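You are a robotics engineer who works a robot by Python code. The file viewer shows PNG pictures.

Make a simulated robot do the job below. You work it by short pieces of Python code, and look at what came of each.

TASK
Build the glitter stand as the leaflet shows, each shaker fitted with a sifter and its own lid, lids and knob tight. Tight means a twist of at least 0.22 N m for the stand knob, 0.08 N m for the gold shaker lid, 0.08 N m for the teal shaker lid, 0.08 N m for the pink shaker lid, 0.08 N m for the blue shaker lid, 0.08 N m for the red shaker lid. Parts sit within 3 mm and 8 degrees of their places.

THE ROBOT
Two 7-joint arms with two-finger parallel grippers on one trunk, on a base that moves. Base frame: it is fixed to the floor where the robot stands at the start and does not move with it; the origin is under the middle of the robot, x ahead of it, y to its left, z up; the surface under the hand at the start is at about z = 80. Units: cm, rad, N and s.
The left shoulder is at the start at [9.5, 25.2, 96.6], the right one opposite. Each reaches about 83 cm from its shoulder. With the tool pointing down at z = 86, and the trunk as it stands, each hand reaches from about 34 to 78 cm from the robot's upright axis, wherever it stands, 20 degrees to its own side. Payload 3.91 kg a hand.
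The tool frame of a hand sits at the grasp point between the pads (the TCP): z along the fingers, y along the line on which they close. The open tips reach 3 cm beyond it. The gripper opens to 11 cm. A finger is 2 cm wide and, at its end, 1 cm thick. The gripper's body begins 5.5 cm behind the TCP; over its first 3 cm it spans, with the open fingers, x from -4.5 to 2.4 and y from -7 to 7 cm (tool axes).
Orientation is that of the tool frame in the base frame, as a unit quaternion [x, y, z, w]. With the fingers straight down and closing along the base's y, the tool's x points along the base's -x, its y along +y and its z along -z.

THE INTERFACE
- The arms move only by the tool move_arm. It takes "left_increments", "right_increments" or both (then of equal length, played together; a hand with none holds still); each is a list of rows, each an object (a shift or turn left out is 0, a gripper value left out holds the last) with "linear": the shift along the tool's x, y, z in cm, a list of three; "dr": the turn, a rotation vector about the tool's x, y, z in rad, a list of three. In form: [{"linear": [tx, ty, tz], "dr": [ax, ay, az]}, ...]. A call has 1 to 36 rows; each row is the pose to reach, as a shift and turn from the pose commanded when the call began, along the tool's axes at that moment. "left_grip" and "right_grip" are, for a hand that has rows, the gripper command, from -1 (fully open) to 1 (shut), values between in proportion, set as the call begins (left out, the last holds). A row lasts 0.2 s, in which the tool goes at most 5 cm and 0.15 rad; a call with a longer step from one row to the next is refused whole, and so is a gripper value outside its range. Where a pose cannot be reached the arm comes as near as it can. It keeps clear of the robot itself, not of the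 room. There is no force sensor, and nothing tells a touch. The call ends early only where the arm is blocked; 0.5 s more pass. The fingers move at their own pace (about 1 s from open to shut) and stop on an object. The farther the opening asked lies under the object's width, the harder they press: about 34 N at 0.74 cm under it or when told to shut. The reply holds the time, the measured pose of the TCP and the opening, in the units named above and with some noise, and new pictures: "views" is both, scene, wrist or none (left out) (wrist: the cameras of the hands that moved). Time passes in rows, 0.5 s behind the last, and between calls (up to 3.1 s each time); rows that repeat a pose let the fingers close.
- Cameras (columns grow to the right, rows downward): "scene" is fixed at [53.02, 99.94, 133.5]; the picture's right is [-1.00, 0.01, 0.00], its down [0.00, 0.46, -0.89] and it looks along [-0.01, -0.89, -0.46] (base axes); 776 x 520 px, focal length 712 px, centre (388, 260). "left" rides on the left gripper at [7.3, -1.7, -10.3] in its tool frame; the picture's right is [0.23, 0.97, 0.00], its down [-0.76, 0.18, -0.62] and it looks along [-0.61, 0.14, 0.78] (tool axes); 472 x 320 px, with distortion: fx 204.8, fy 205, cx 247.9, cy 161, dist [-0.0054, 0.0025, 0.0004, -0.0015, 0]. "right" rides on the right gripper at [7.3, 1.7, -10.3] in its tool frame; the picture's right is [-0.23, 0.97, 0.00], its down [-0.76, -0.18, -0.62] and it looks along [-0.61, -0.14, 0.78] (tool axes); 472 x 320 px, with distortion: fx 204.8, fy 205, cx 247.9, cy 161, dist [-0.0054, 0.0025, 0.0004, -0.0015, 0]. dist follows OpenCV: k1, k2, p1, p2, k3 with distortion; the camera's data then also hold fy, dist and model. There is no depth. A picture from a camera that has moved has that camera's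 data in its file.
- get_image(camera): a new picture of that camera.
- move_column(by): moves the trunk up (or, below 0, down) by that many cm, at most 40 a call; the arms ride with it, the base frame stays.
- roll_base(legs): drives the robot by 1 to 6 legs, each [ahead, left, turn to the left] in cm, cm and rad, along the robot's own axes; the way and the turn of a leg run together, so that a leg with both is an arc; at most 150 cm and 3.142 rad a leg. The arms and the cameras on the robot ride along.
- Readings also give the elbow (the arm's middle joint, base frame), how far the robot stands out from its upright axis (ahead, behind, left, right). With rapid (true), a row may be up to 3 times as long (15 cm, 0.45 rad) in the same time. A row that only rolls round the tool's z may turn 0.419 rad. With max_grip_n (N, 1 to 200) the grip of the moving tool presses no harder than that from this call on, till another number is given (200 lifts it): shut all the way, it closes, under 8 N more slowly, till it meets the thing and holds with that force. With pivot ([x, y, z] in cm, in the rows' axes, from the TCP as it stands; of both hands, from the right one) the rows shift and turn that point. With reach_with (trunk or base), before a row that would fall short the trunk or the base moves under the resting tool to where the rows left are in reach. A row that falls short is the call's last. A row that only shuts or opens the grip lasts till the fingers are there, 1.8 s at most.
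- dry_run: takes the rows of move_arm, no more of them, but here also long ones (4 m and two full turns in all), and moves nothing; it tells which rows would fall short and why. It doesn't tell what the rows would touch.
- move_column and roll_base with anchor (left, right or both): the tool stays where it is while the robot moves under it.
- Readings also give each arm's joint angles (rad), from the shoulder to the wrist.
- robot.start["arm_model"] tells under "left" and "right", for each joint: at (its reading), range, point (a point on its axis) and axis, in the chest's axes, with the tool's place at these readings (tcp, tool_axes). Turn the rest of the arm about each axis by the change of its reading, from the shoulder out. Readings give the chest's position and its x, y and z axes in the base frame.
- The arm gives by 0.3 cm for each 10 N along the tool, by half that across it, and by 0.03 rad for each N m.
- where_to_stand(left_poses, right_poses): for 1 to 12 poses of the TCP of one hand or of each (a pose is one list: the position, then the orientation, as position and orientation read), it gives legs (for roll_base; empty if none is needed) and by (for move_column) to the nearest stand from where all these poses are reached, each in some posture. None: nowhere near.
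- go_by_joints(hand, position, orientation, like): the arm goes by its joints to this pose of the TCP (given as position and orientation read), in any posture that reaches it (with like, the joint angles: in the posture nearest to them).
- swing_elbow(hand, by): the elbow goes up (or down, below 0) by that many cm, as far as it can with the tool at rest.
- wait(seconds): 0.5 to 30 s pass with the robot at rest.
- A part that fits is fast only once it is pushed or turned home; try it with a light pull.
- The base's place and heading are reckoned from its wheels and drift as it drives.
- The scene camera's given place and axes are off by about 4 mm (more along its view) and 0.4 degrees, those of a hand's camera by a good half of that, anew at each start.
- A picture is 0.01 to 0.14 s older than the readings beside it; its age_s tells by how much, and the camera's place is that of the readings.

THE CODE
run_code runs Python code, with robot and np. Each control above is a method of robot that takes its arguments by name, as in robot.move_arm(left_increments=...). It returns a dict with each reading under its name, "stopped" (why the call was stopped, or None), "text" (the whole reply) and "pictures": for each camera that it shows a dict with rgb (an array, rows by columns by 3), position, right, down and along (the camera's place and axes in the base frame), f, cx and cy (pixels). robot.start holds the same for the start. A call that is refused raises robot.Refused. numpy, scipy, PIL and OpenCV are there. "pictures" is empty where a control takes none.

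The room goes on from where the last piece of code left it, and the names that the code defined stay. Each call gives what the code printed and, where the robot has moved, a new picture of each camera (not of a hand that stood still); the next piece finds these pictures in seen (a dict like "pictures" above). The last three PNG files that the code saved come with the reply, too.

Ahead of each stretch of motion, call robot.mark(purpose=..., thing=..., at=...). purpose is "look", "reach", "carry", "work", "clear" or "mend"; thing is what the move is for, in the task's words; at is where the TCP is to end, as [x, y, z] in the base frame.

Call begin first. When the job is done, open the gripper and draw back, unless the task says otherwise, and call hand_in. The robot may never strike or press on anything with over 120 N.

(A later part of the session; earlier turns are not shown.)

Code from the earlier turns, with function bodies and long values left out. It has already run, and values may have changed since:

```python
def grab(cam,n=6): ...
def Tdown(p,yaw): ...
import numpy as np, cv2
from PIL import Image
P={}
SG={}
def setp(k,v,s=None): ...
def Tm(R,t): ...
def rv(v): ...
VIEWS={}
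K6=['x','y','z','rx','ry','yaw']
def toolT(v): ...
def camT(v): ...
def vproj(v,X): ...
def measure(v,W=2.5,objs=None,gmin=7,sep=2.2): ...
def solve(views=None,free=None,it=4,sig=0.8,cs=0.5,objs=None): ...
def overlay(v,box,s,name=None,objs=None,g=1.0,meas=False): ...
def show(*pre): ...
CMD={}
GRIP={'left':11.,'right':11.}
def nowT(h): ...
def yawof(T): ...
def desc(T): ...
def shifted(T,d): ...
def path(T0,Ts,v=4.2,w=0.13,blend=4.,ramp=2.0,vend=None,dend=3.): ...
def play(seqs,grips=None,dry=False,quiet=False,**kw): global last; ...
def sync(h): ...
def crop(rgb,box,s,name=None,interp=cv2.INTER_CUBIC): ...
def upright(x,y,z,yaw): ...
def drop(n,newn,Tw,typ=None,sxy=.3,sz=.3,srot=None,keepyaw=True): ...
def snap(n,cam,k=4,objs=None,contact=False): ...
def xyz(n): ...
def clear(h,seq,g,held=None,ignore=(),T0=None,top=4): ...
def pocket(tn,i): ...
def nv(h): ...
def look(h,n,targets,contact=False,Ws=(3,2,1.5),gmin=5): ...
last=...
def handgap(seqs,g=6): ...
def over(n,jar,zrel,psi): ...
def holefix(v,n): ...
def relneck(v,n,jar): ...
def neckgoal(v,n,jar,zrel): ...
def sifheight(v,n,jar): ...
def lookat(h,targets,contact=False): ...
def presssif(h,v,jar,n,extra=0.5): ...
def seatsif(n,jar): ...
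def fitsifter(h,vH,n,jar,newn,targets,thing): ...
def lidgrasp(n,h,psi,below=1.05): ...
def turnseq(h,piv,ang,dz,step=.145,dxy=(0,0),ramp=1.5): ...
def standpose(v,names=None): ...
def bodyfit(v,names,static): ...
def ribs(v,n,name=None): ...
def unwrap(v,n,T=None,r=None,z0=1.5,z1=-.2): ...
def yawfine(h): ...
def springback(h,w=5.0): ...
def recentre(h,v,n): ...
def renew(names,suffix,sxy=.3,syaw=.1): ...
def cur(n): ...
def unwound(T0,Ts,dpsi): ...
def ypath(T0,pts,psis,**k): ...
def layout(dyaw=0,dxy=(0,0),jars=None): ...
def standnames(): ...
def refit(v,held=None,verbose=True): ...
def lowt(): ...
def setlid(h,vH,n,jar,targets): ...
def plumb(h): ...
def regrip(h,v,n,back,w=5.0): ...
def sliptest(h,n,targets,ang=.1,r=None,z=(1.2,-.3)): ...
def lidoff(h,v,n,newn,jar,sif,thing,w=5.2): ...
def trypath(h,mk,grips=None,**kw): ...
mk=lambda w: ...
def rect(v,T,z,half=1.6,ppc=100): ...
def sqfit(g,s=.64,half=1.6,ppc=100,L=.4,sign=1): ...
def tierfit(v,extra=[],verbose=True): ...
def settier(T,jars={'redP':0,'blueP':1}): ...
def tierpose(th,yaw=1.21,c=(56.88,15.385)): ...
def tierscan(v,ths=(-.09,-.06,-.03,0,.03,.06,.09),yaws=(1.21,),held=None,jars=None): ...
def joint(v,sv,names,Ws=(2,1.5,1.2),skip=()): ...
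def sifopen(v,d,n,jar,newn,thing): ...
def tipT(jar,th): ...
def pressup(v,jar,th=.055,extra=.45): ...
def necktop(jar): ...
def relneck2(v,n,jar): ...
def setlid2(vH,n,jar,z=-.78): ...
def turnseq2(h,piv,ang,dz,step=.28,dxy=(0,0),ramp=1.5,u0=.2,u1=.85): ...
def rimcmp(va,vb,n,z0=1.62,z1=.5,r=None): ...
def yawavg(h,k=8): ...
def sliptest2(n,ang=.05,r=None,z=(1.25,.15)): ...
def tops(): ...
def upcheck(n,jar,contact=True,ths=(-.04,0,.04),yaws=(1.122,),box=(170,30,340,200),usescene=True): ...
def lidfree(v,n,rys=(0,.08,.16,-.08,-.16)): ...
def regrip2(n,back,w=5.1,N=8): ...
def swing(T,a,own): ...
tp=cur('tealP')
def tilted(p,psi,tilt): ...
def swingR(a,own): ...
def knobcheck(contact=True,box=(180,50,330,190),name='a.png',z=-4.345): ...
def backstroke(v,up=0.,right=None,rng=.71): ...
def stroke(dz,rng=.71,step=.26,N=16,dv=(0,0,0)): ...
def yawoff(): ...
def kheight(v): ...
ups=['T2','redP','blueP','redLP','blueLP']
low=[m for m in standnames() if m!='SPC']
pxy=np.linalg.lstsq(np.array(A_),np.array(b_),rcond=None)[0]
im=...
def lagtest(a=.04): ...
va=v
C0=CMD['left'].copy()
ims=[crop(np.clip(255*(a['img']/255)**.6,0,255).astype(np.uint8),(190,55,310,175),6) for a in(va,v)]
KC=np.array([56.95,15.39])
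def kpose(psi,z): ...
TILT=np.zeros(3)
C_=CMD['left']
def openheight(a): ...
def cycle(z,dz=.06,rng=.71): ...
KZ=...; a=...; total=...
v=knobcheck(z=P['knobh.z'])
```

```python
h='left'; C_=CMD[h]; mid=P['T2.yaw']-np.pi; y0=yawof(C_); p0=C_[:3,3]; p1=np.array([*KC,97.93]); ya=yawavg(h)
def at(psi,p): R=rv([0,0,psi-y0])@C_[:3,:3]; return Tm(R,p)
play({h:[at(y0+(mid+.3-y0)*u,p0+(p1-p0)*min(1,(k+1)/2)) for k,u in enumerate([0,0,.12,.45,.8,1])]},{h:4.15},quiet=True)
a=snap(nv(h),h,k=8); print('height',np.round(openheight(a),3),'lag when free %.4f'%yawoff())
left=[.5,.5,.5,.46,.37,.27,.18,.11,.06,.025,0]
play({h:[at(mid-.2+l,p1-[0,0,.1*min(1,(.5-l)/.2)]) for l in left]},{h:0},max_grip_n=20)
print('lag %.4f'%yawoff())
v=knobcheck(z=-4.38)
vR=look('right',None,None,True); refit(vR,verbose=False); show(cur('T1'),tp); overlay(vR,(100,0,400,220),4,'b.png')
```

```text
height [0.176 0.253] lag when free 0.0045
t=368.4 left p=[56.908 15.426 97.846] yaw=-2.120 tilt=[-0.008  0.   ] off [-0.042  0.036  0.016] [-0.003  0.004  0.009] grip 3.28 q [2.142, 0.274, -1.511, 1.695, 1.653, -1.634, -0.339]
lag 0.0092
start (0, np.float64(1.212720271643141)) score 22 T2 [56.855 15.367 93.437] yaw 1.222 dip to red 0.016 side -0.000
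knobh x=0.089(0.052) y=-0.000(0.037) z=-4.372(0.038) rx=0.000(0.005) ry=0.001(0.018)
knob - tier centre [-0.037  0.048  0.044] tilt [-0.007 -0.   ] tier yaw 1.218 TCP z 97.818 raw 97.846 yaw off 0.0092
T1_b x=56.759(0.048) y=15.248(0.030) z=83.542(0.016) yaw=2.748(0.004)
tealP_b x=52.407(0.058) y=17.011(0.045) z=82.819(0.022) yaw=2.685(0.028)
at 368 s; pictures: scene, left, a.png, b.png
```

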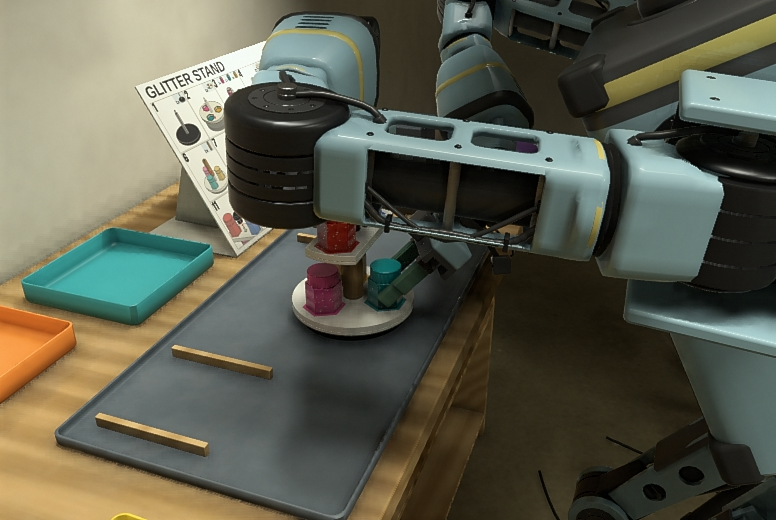

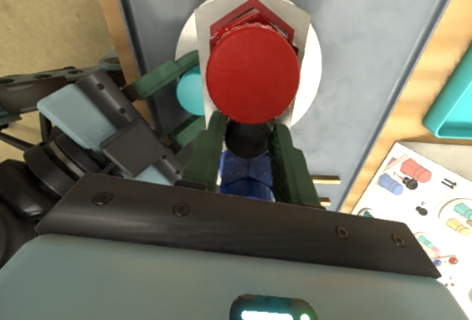

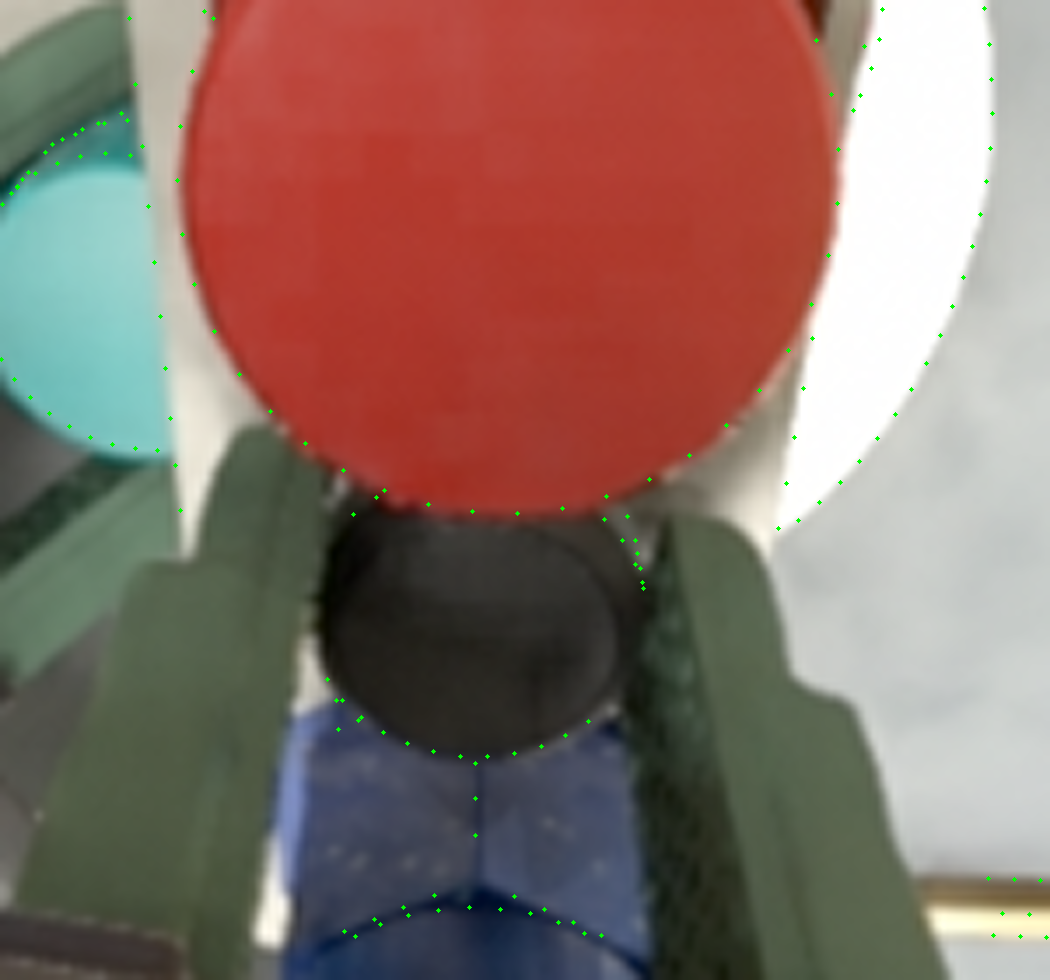

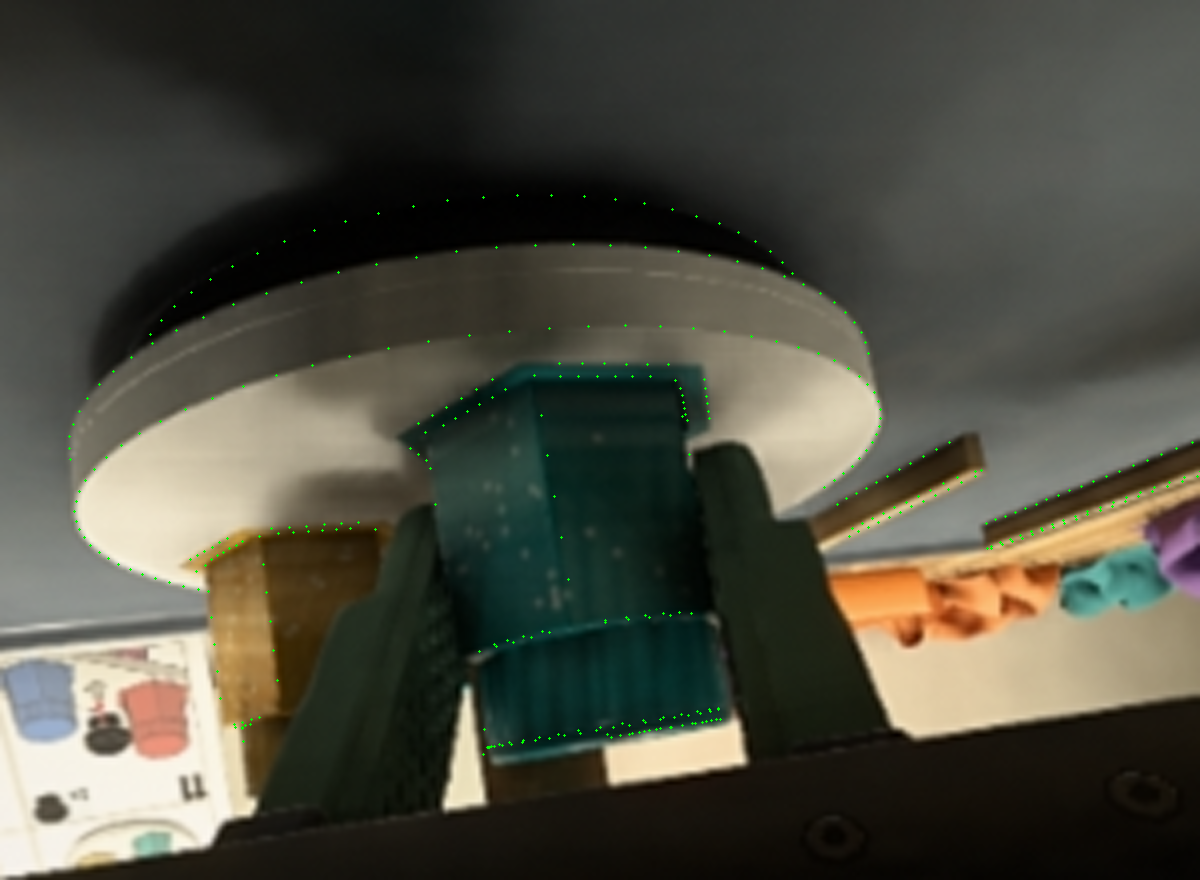

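```python
C_=CMD[h]; y0=yawof(C_); p0=C_[:3,3]
def at(psi,p): R=rv([0,0,psi-y0])@C_[:3,:3]; return Tm(R,p)
play({h:[at(y0-l,p0-[0,0,.1]) for l in(0,0,.04,.08,.11,.135,.15)]},{h:0},max_grip_n=28)
print('lag %.4f'%yawoff(), last['left_joint angles'])
v=knobcheck(z=-4.38)
vR=look('right',None,None,True); refit(vR,verbose=False); show(cur('T1'),tp)
```

```text
t=370.0 left p=[56.844 15.407 97.801] yaw=-2.259 tilt=[-0.003 -0.004] off [-0.106  0.017  0.071] [ 0.002 -0.001  0.02 ] grip 3.22 q [2.136, 0.272, -1.506, 1.696, 1.644, -1.642, -0.476]
lag 0.0196 [2.136, 0.272, -1.506, 1.696, 1.644, -1.642, -0.476]
start (0, np.float64(1.2180028968755348)) score 26 T2 [56.846 15.342 93.437] yaw 1.215 dip to red 0.010 side -0.002
knobh x=0.069(0.055) y=-0.043(0.048) z=-4.374(0.039) rx=0.000(0.005) ry=0.002(0.018)
knob - tier centre [-0.013  0.093  0.045] tilt [-0.003 -0.005] tier yaw 1.215 TCP z 97.838 raw 97.801 yaw off 0.0196
T1_b x=56.754(0.047) y=15.237(0.031) z=83.536(0.016) yaw=2.748(0.004)
tealP_b x=52.388(0.057) y=16.962(0.042) z=82.823(0.021) yaw=2.712(0.021)
at 370 s; pictures: scene, left, a.png
```

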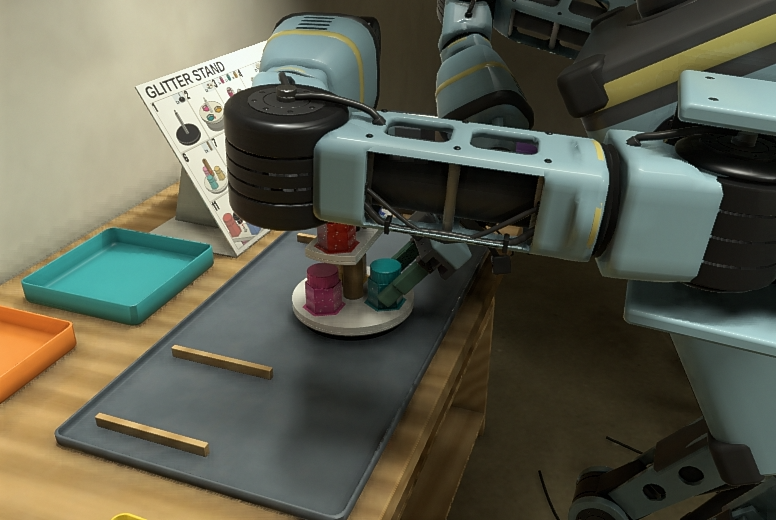

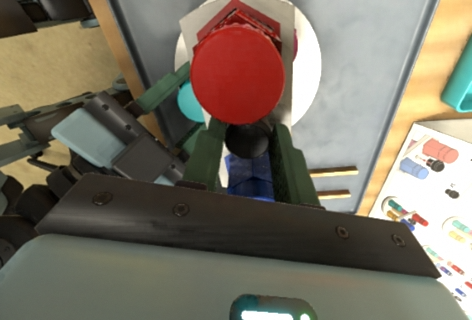

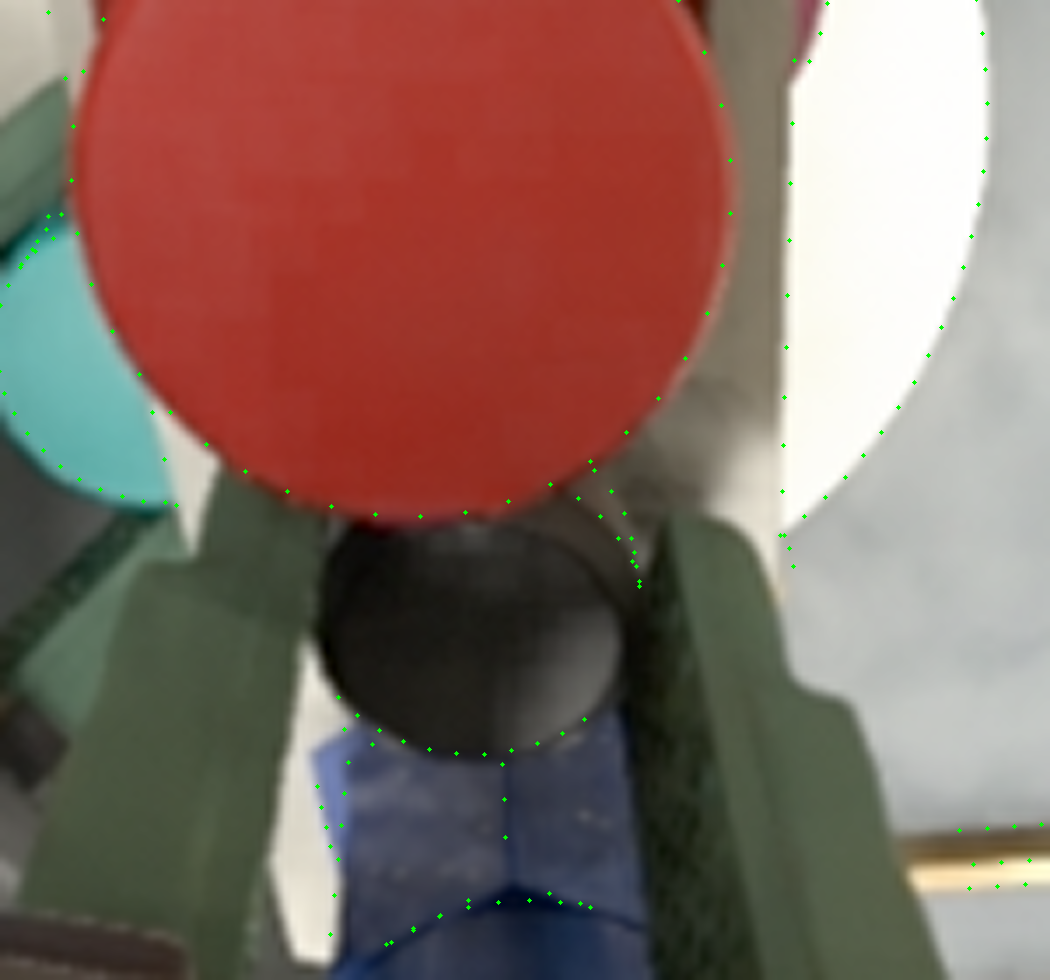

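```python
drop('knobh','knobP',upright(56.82,15.38,93.47,0),sxy=.06,sz=.1); ya=yawavg('left')
CL,CR=CMD['left'],CMD['right']; zt=CR[:3,2]
robot.mark(purpose='clear',thing='stand knob and teal shaker',at=(CL[:3,3]+[0,0,7]).round(1).tolist())
play({'left':[CL],'right':[CR]},{'left':4.6,'right':5.9},max_grip_n=200)
print('sprang on %.4f'%(ya-yawavg('left')))
assert GRIP['left']>4.2 and GRIP['right']>5.5
sL=path(CL,[shifted(CL,[0,0,7.5])],v=2.6); sR=path(CR,[shifted(CR,-7.5*zt)],v=2.6)
print(clear('left',sL,4.6,top=3),clear('right',sR,5.9,top=3),handgap({'left':sL,'right':sR}))
vL=look('left',None,None); vR=look('right',None,None)
overlay(vR,(100,0,400,220),4,'b.png')
```

```text
t=370.5 left p=[56.892 15.319 97.643] yaw=-2.275 tilt=[-0.004 -0.005] off [-0.058 -0.071 -0.087] [ 0.001 -0.002  0.004] grip 4.63 q [2.135, 0.274, -1.508, 1.7, 1.642, -1.641, -0.492]
t=370.5 right p=[50.933 16.777 87.002] yaw=0.103 tilt=[ 0.077 -0.713] off [ 0.006 -0.059  0.03 ] [0.003 0.001 0.003] grip 5.86 q [2.374, 0.113, -2.26, 2.302, -2.658, 1.19, -0.972]
sprang on 0.0153
[(0.53, 'knobP', 'tip', 1), (1.27, 'redLP', 'fing', 0), (1.34, 'redP', 'tip', 0)] [(0.82, 'tealP_b', 'tip', 0), (0.87, 'tealLP_b', 'tip', 1), (0.88, 'T1_b', 'tip', 0)] 5.5
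at 371 s; pictures: scene, right, left, b.png
```

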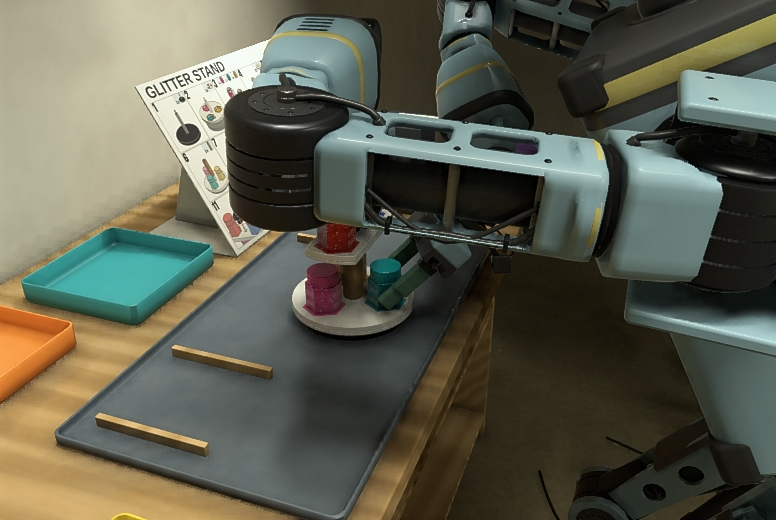

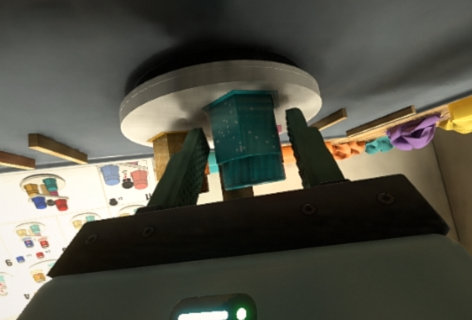

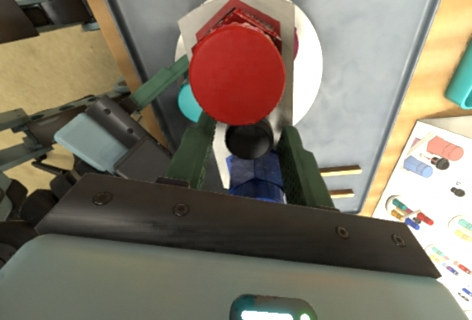

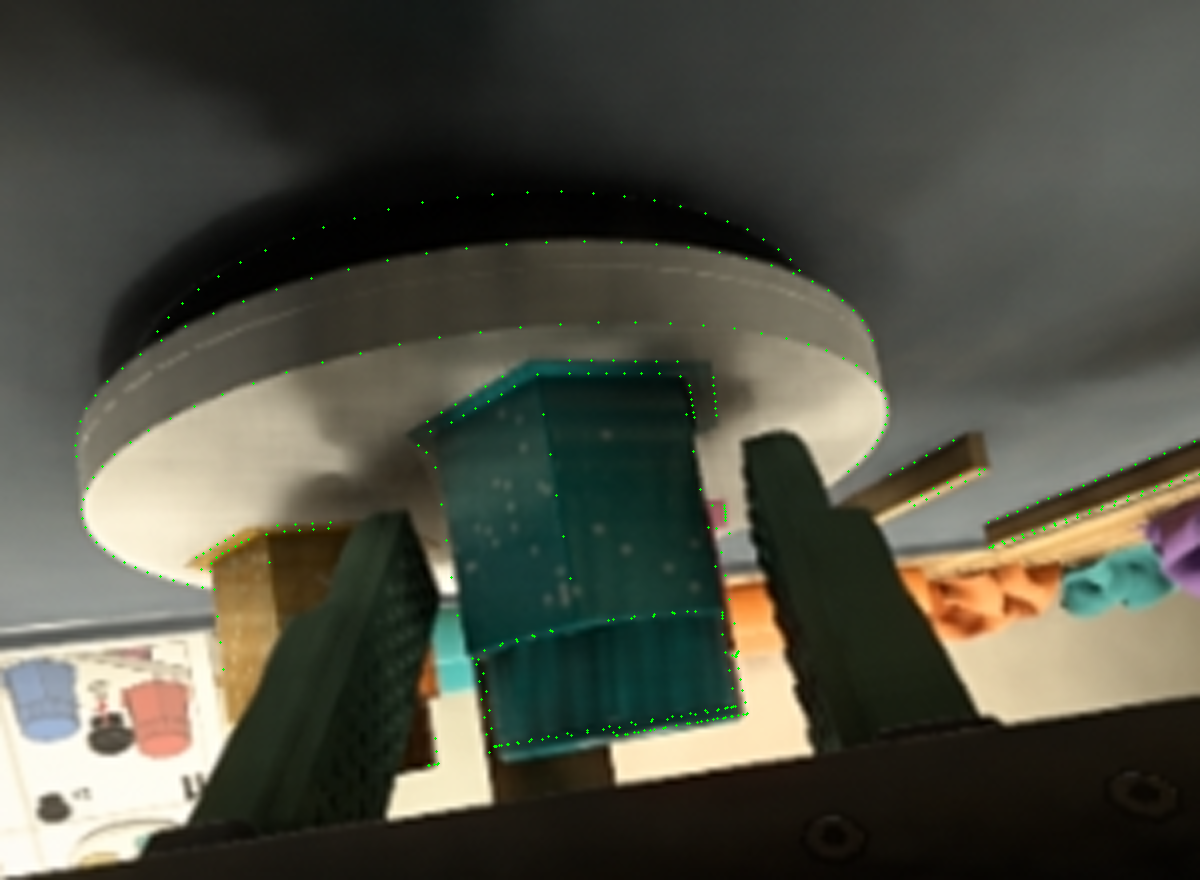

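```python
play({'left':sL,'right':sR})
vL=look('left',None,None); vR=look('right',None,None); sv=snap(nv('scene'),'scene',k=8)
overlay(vL,(150,0,350,200),5,'a.png',g=.8); overlay(vR,(130,30,370,200),5,'b.png',g=.7); overlay(sv,(280,160,440,350),5,'c.png')
```

```text
t=372.0 left p=[ 56.825  15.417 105.283] yaw=-2.279 tilt=[-0.004 -0.004] off [-0.125  0.027  0.053] [ 0.001 -0.001  0.   ] grip 4.63 q [2.265, 0.253, -1.428, 1.635, 1.77, -1.744, -0.51]
t=372.0 right p=[46.201 16.385 91.71 ] yaw=0.104 tilt=[ 0.076 -0.712] off [ 0.626  0.1   -0.487] [0.001 0.002 0.003] grip 5.86 q [2.494, 0.164, -2.162, 2.512, -2.539, 1.29, -0.948]
at 372 s; pictures: scene, right, left, a.png, b.png, c.png
```

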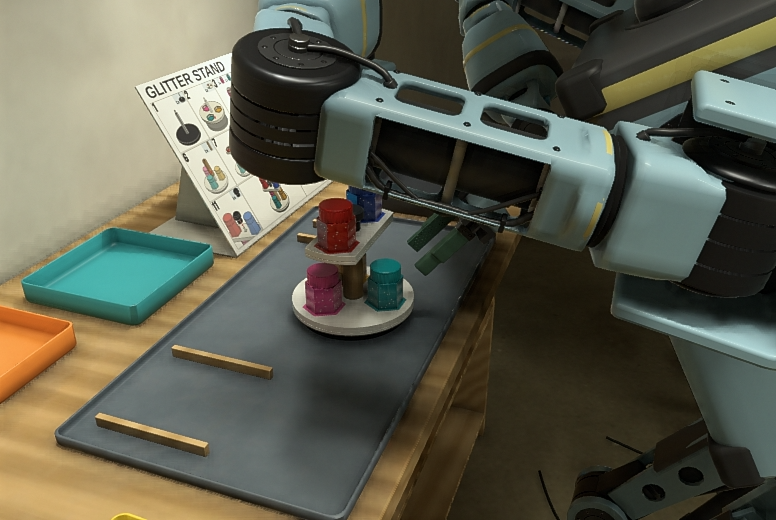

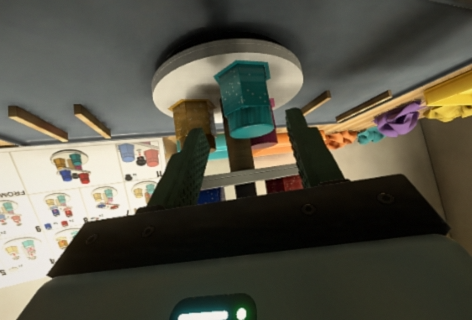

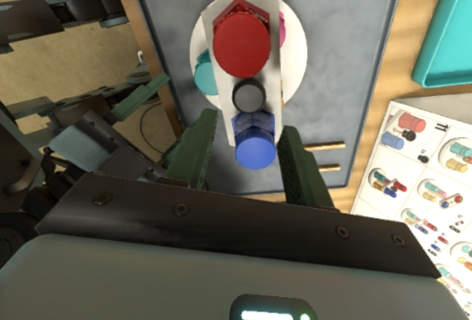

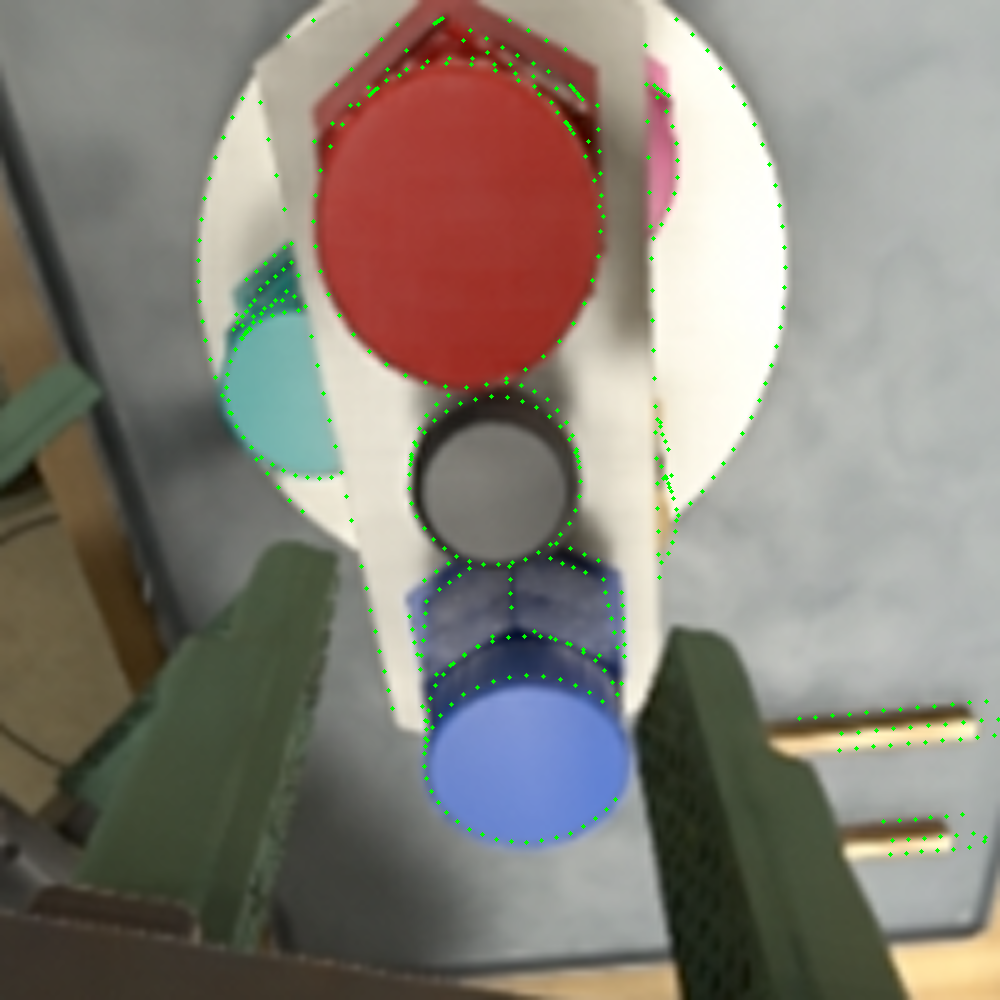

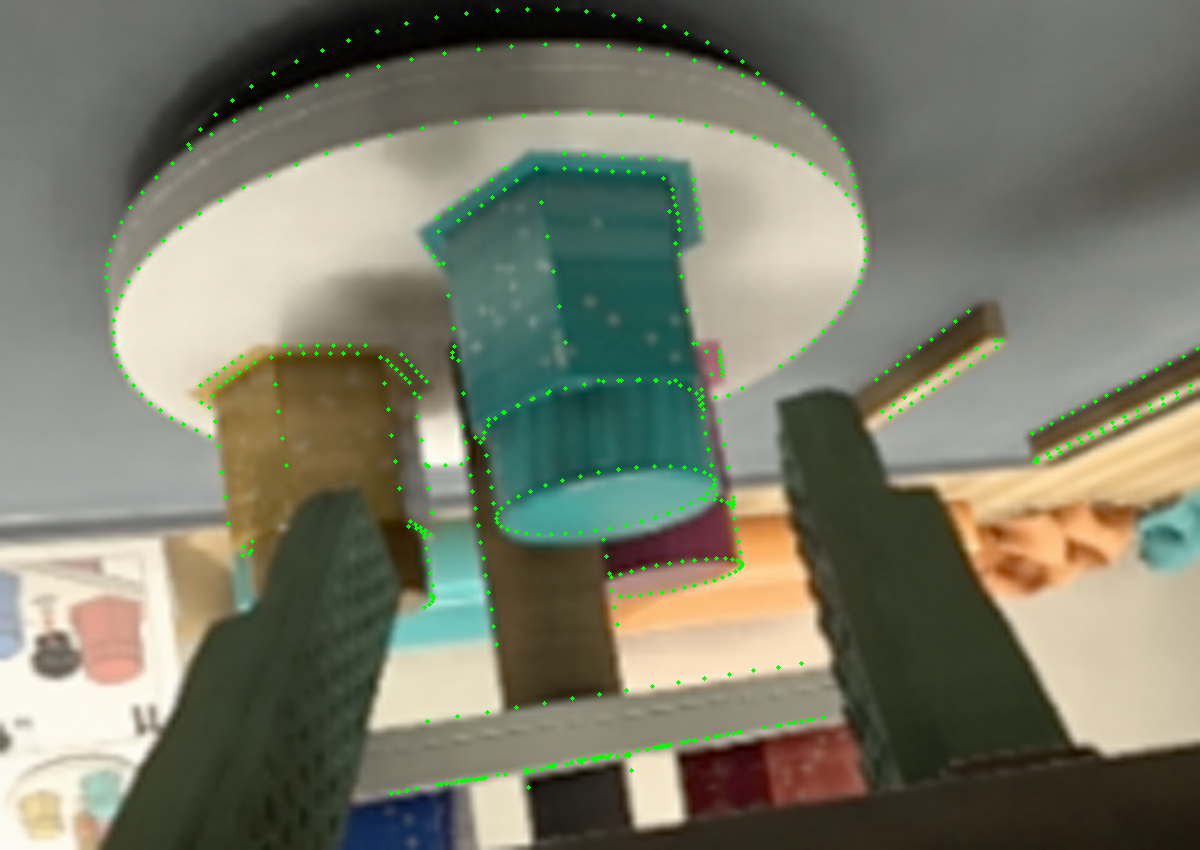

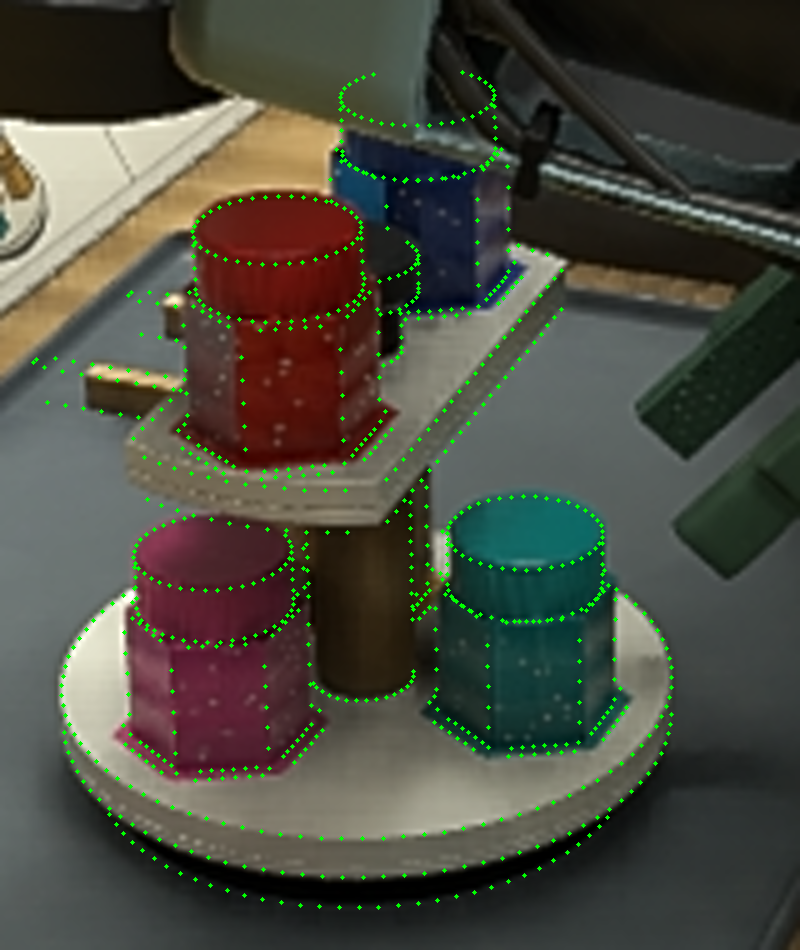

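```python
print(last['stopped']); print(last['text'][:600])
sync('right') if False else None
CL,CR=CMD['left'],CMD['right']; print(desc(CR),desc(nowT('right')))
sL=path(CL,[Tdown([52,34,109],yawof(CL))],v=3.6)
R0=nowT('right'); sR=path(R0,[tilted([45,9,95],0.0,.55),tilted([44,-2,99],-.25,.2)],blend=[3],v=3.0)
print(clear('left',sL,11,top=3),clear('right',sR,11,top=3,T0=R0),handgap({'left':sL,'right':sR},g=11))
r=play({'left':sL,'right':sR},dry=True); print(r['text'] if isinstance(r,dict) else r)
```

```text
None
time_s: 372.0
left_position: [56.87, 15.37, 105.26]
left_orientation: [0.908, 0.419, 0.001, 0.003]
left_grip_width: 4.63
left_joint angles: [2.265, 0.253, -1.428, 1.635, 1.77, -1.744, -0.51]
left_elbow: [60.14, 45.69, 118.45]
right_position: [46.37, 16.3, 91.74]
right_orientation: [-0.047, 0.919, 0.021, 0.39]
right_grip_width: 5.86
right_joint angles: [2.494, 0.164, -2.162, 2.512, -2.539, 1.29, -0.948]
right_elbow: [38.22, -9.46, 123.59]
right hand out of reach, approached as far as the arm can: row 5 (row 5: joint 4 at its end (1 is at the shoulder); short by 0.7 cm and 0.0 rad)
left joints a
p=[45.575 16.284 92.197] yaw=0.103 tilt=[ 0.074 -0.714] p=[46.201 16.385 91.71 ] yaw=0.104 tilt=[ 0.076 -0.712]
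[(4.66, 'redLP', 'tip', 2), (4.81, 'blueLP', 'tip', 0), (5.28, 'redP', 'tip', 2)] [(2.59, 'T2', 'tip', 0), (3.94, 'tealLP_b', 'tip', 1), (3.99, 'blueP', 'tip', 0)] 7.6
every row is in reach
at 372 s; pictures: scene
```

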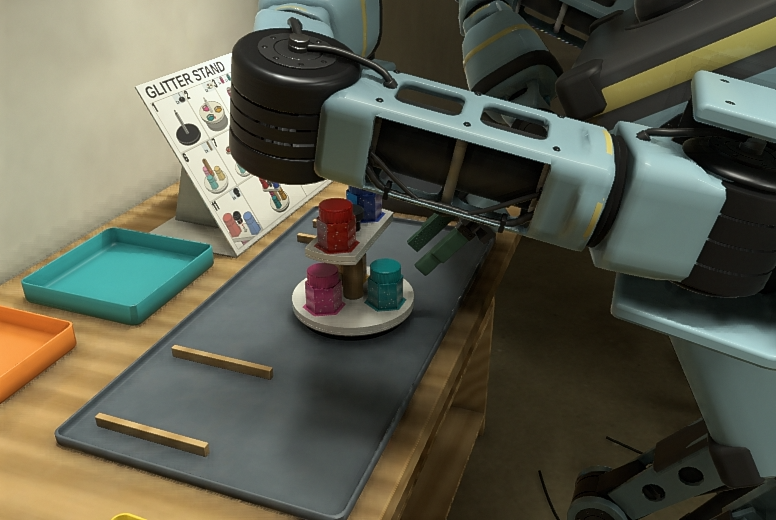

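```python
robot.mark(purpose='clear',thing='glitter stand',at=[52,34,109])
play({'left':sL,'right':sR},{'left':10,'right':10})
print(last['stopped'])
sv=snap(nv('scene'),'scene',k=12)
names=[m for m in standnames() if m.split('_')[0]!='base']+['T2','redP','blueP','redLP','blueLP','knobP']
for m in names:
    for a in 'xyz':
        if m+'.'+a in SG: setp(m+'.'+a,P[m+'.'+a],.08)
for W in(2,1.5,1.2):
    measure(sv,W,objs=names,gmin=5); solve([sv['n']],free=lambda q:q.split('.')[0] in names and q.split('.')[1] in K6,cs=W/3)
show(*names)
for j,l,t,i in((cur('tealP'),cur('tealLP'),cur('T1'),0),(cur('pinkP'),cur('pinkLP'),cur('T1'),1),(cur('goldP'),cur('goldLP'),cur('T1'),2),('redP','redLP','T2',0),('blueP','blueLP','T2',1)):
    c,a=pocket(t,i); print(j,'- pocket',(xyz(j)-c).round(2),'yaw %.2f'%((P[j+'.yaw']-a+np.pi/6)%(np.pi/3)-np.pi/6),'lid - neck',(xyz(l)-necktop(j)).round(2))
print('knob - tier',(xyz('knobP')-xyz('T2')).round(2),'tiers: %.3f rad off square'%(P['T2.yaw']-P[cur('T1')+'.yaw']+np.pi/2))
crop(sv['p']['rgb'],(275,155,435,350),6,'a.png',cv2.INTER_LANCZOS4)
s0im=np.clip(im,0,255).astype(np.uint8); Image.fromarray(np.vstack([s0im,sv['p']['rgb']])).save('b.png')
```

```text
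t=374.2 left p=[ 51.787  34.194 108.892] yaw=-2.279 tilt=[-0.001  0.001] off [-0.213  0.194 -0.108] [-0.001  0.001  0.   ] grip 9.95 q [2.382, 0.784, -1.346, 2.213, 2.026, -1.78, -0.422]
t=374.2 right p=[44.504 -1.841 98.566] yaw=-0.249 tilt=[-0.047 -0.188] off [ 0.504  0.159 -0.434] [0.002 0.005 0.001] grip 10.0 q [2.592, 0.853, -1.962, 2.295, -1.496, 1.307, -1.854]
None
T1_b x=56.797(0.015) y=15.255(0.062) z=83.531(0.042) yaw=2.748(0.008)
tealP_b x=52.335(0.028) y=16.977(0.071) z=82.792(0.050) yaw=2.753(0.019)
goldP_b x=57.513(0.046) y=10.434(0.080) z=82.848(0.080) yaw=2.703(0.031)
pinkP_b x=60.594(0.027) y=18.225(0.071) z=82.868(0.050) yaw=2.691(0.019)
goldLP_b x=57.603(0.058) y=10.460(0.055) z=87.397(0.028)
pinkLP_b x=60.608(0.033) y=18.232(0.070) z=87.433(0.046)
tealLP_b x=52.354(0.029) y=16.918(0.071) z=87.341(0.042)
SPC x=56.843(0.034) y=15.360(0.071) z=83.566(0.050) yaw=1.200(0.100)
T2 x=56.819(0.070) y=15.289(0.077) z=93.462(0.070) rx=0.008(0.011) ry=0.002(0.017) yaw=1.210(0.015)
redP x=58.482(0.060) y=19.831(0.079) z=92.698(0.076) rx=-0.008(0.015) ry=0.006(0.014) yaw=1.737(0.033)
blueP x=55.176(0.067) y=10.810(0.078) z=92.788(0.070) rx=-0.010(0.014) ry=0.007(0.014) yaw=1.741(0.038)
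redLP x=58.479(0.077) y=19.866(0.076) z=97.219(0.053) rx=-0.012(0.010) ry=0.005(0.010)
blueLP x=55.209(0.062) y=10.886(0.078) z=97.297(0.065) rx=-0.009(0.010) ry=0.006(0.010)
knobP x=56.817(0.069) y=15.377(0.078) z=93.476(0.071)
tealP_b - pocket [-0.03 -0.12 -0.74] yaw 0.01 lid - neck [ 0.02 -0.06 -1.07]
pinkP_b - pocket [-0.01  0.05 -0.66] yaw -0.06 lid - neck [ 0.01  0.01 -1.05]
goldP_b - pocket [ 0.1  -0.06 -0.68] yaw -0.05 lid - neck [ 0.09  0.03 -1.07]
redP - pocket [-0.03  0.04 -0.8 ] yaw 0.00 lid - neck [-0.03 -0.01 -1.09]
blueP - pocket [ 0.05  0.02 -0.64] yaw 0.01 lid - neck [-0.01  0.02 -1.1 ]
knob - tier [-0.    0.09  0.01] tiers: 0.033 rad off square
Traceback (most recent call last):
  File "code159", line 16, in <module>
    s0im=np.clip(im,0,255).astype(np.uint8); Image.fromarray(np.vstack([s0im,sv['p']['rgb']])).save('b.png')
                                                             ~~~~~~~~~^^^^^^^^^^^^^^^^^^^^^^^
ValueError: all the input array dimensions except for the concatenation axis must match exactly, but along dimension 1, the array at index 0 has size 472 and the array at index 1 has size 776
at 374 s; pictures: scene, right, left, a.png
```

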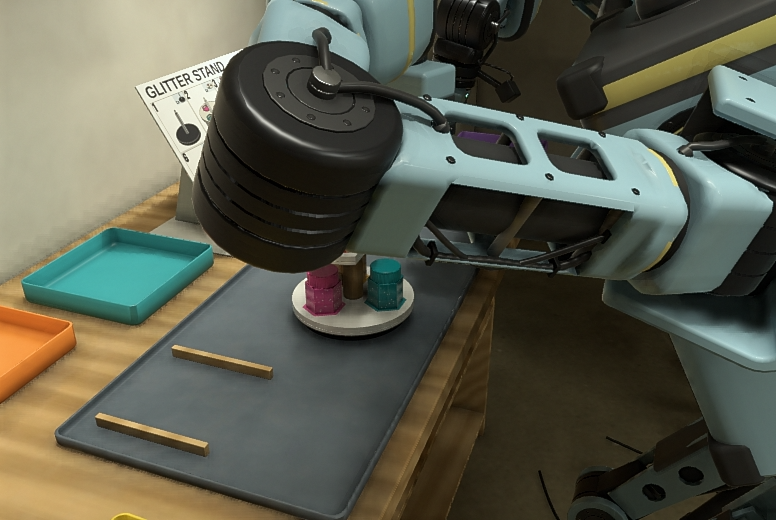

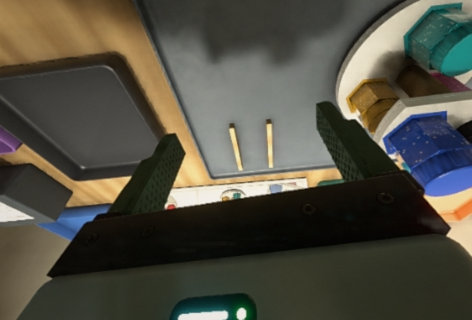

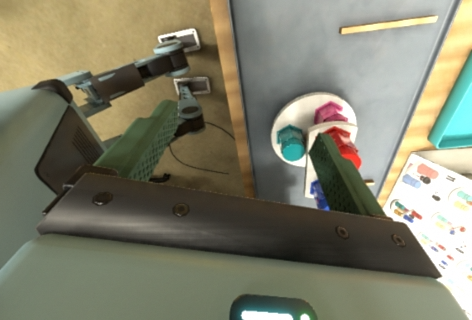

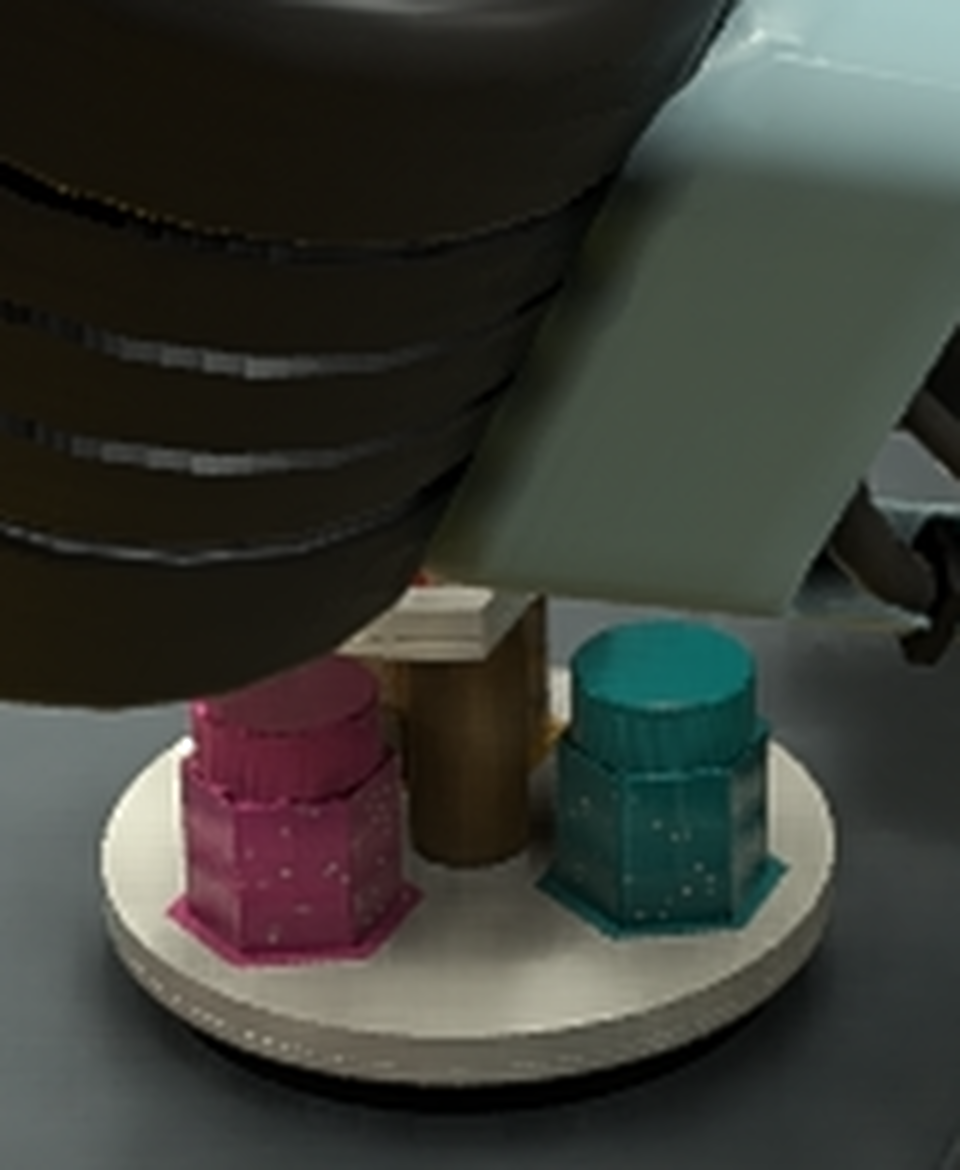

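```python
svp=[k for k in VIEWS if VIEWS[k]['cam']=='scene'][-2]
v2L=snap(nv('left'),'left',k=8); v2R=snap(nv('right'),'right',k=8,contact=True)
Vs=[vL['n'],vR['n'],svp,v2L['n'],v2R['n']]; print(Vs)
for m in names:
    for a in 'xyz':
        if m+'.'+a in SG: setp(m+'.'+a,P[m+'.'+a],.2)
for k in Vs: VIEWS[k]['blocks']=[]
for W in(3,2,1.5,1.2):
    for k in Vs: measure(VIEWS[k],W,objs=names,gmin=4)
    res=solve(Vs,free=lambda q:(q.split('.')[0] in names+['v'+k for k in Vs if k!=svp]) and q.split('.')[1] in K6+['t0','t1','t2','r0','r1','r2'],cs=W/3,it=3)
print(res); show('T2','knobP','SPC')
for j,l,t,i in((cur('tealP'),cur('tealLP'),cur('T1'),0),(cur('pinkP'),cur('pinkLP'),cur('T1'),1),(cur('goldP'),cur('goldLP'),cur('T1'),2),('redP','redLP','T2',0),('blueP','blueLP','T2',1)):
    c,a=pocket(t,i); print(j,'- pocket',(xyz(j)-c).round(2),'yaw %.2f'%((P[j+'.yaw']-a+np.pi/6)%(np.pi/3)-np.pi/6),'lid - neck',(xyz(l)-necktop(j)).round(2))
print('knob - tier',(xyz('knobP')-xyz('T2')).round(2),'tiers: %.3f rad off square'%(P['T2.yaw']-P[cur('T1')+'.yaw']+np.pi/2))
overlay(v2R,(320,0,472,220),5,'a.png',g=.7)
S0=VIEWS['S0']; i0=np.clip(S0['img'],0,255).astype(np.uint8) if 'img' in S0 else S0['p']['rgb']
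Image.fromarray(np.vstack([i0,VIEWS[svp]['p']['rgb']])).save('b.png')
```

```text
['L273', 'R274', 'S275', 'L277', 'R278']
{'L273': (328, 0.18), 'R274': (428, 0.18), 'S275': (689, 0.15), 'L277': (261, 0.18), 'R278': (364, 0.15)}
T2 x=56.823(0.013) y=15.293(0.029) z=93.541(0.021) rx=-0.001(0.004) ry=0.001(0.005) yaw=1.216(0.002)
knobP x=56.905(0.029) y=15.509(0.041) z=93.613(0.029)
SPC x=56.796(0.026) y=15.346(0.032) z=83.563(0.039) yaw=1.196(0.100)
tealP_b - pocket [-0.01 -0.05 -0.67] yaw 0.00 lid - neck [-0.02 -0.01 -1.05]
pinkP_b - pocket [ 0.   -0.02 -0.71] yaw -0.05 lid - neck [ 0.02  0.08 -0.97]
goldP_b - pocket [ 0.03 -0.01 -0.67] yaw -0.05 lid - neck [ 0.03 -0.05 -1.15]
redP - pocket [-0.02  0.05 -0.66] yaw -0.02 lid - neck [-0.   -0.08 -1.06]
blueP - pocket [ 0.02 -0.   -0.68] yaw -0.02 lid - neck [-0.   -0.13 -1.12]
knob - tier [0.08 0.22 0.07] tiers: 0.040 rad off square
at 374 s; pictures: a.png, b.png
```

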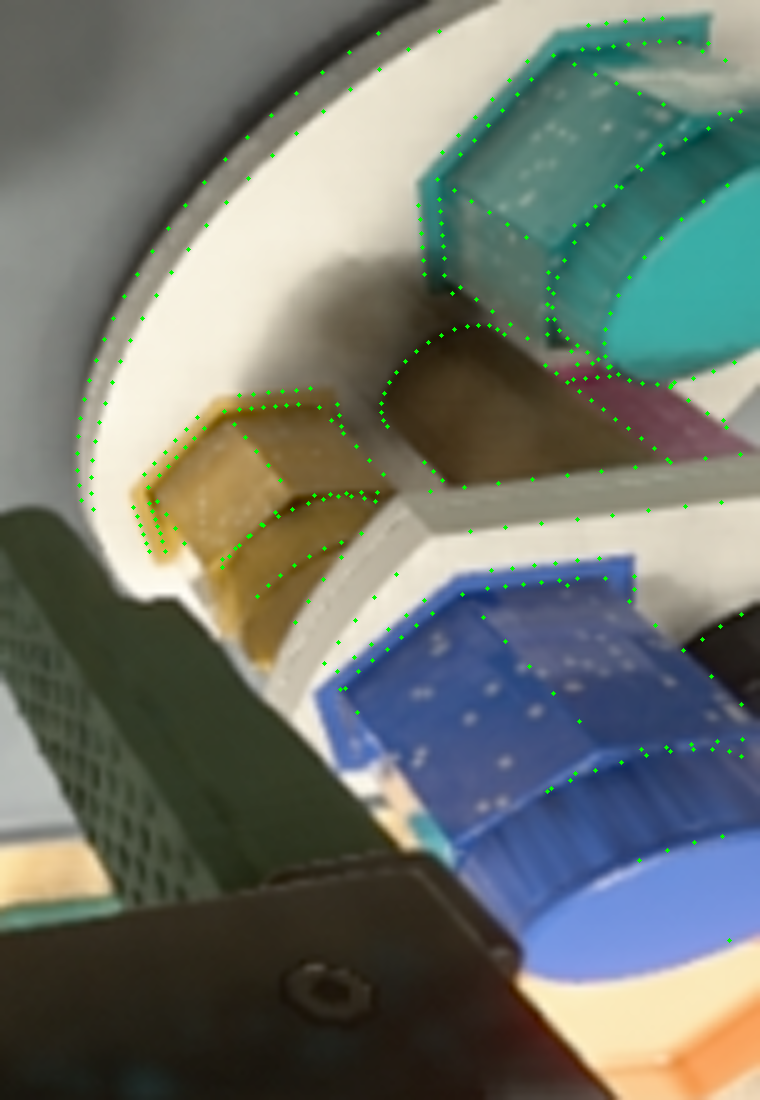

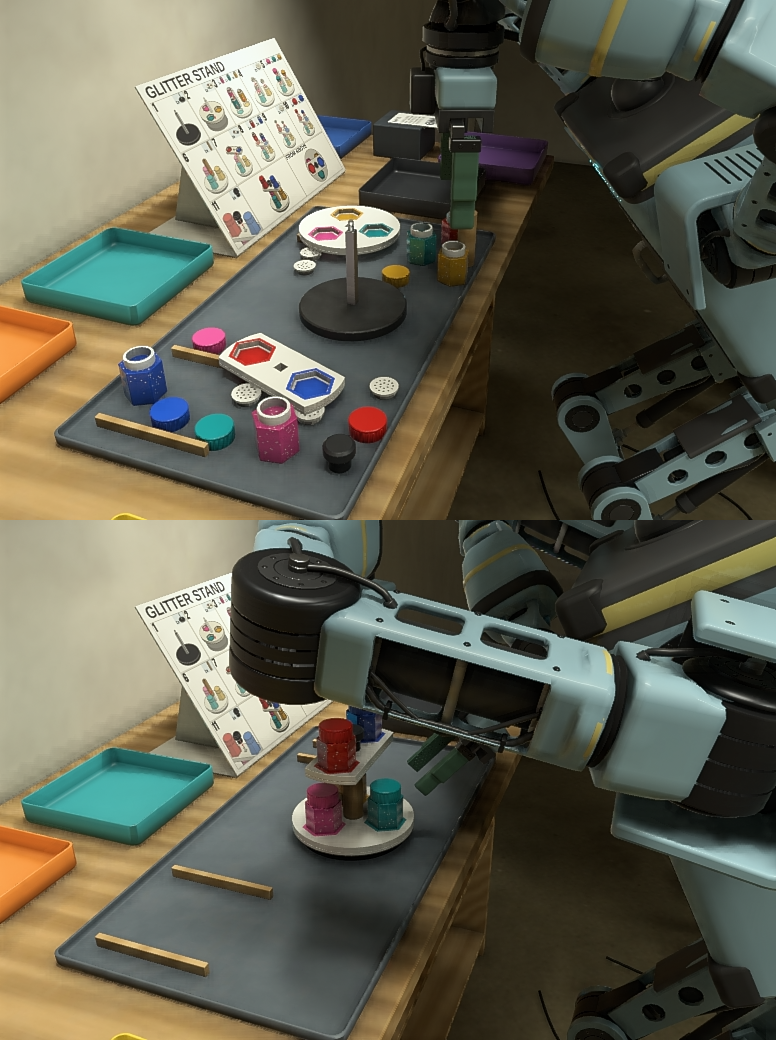

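Request:
hand_in()

```text
Handed in.
```

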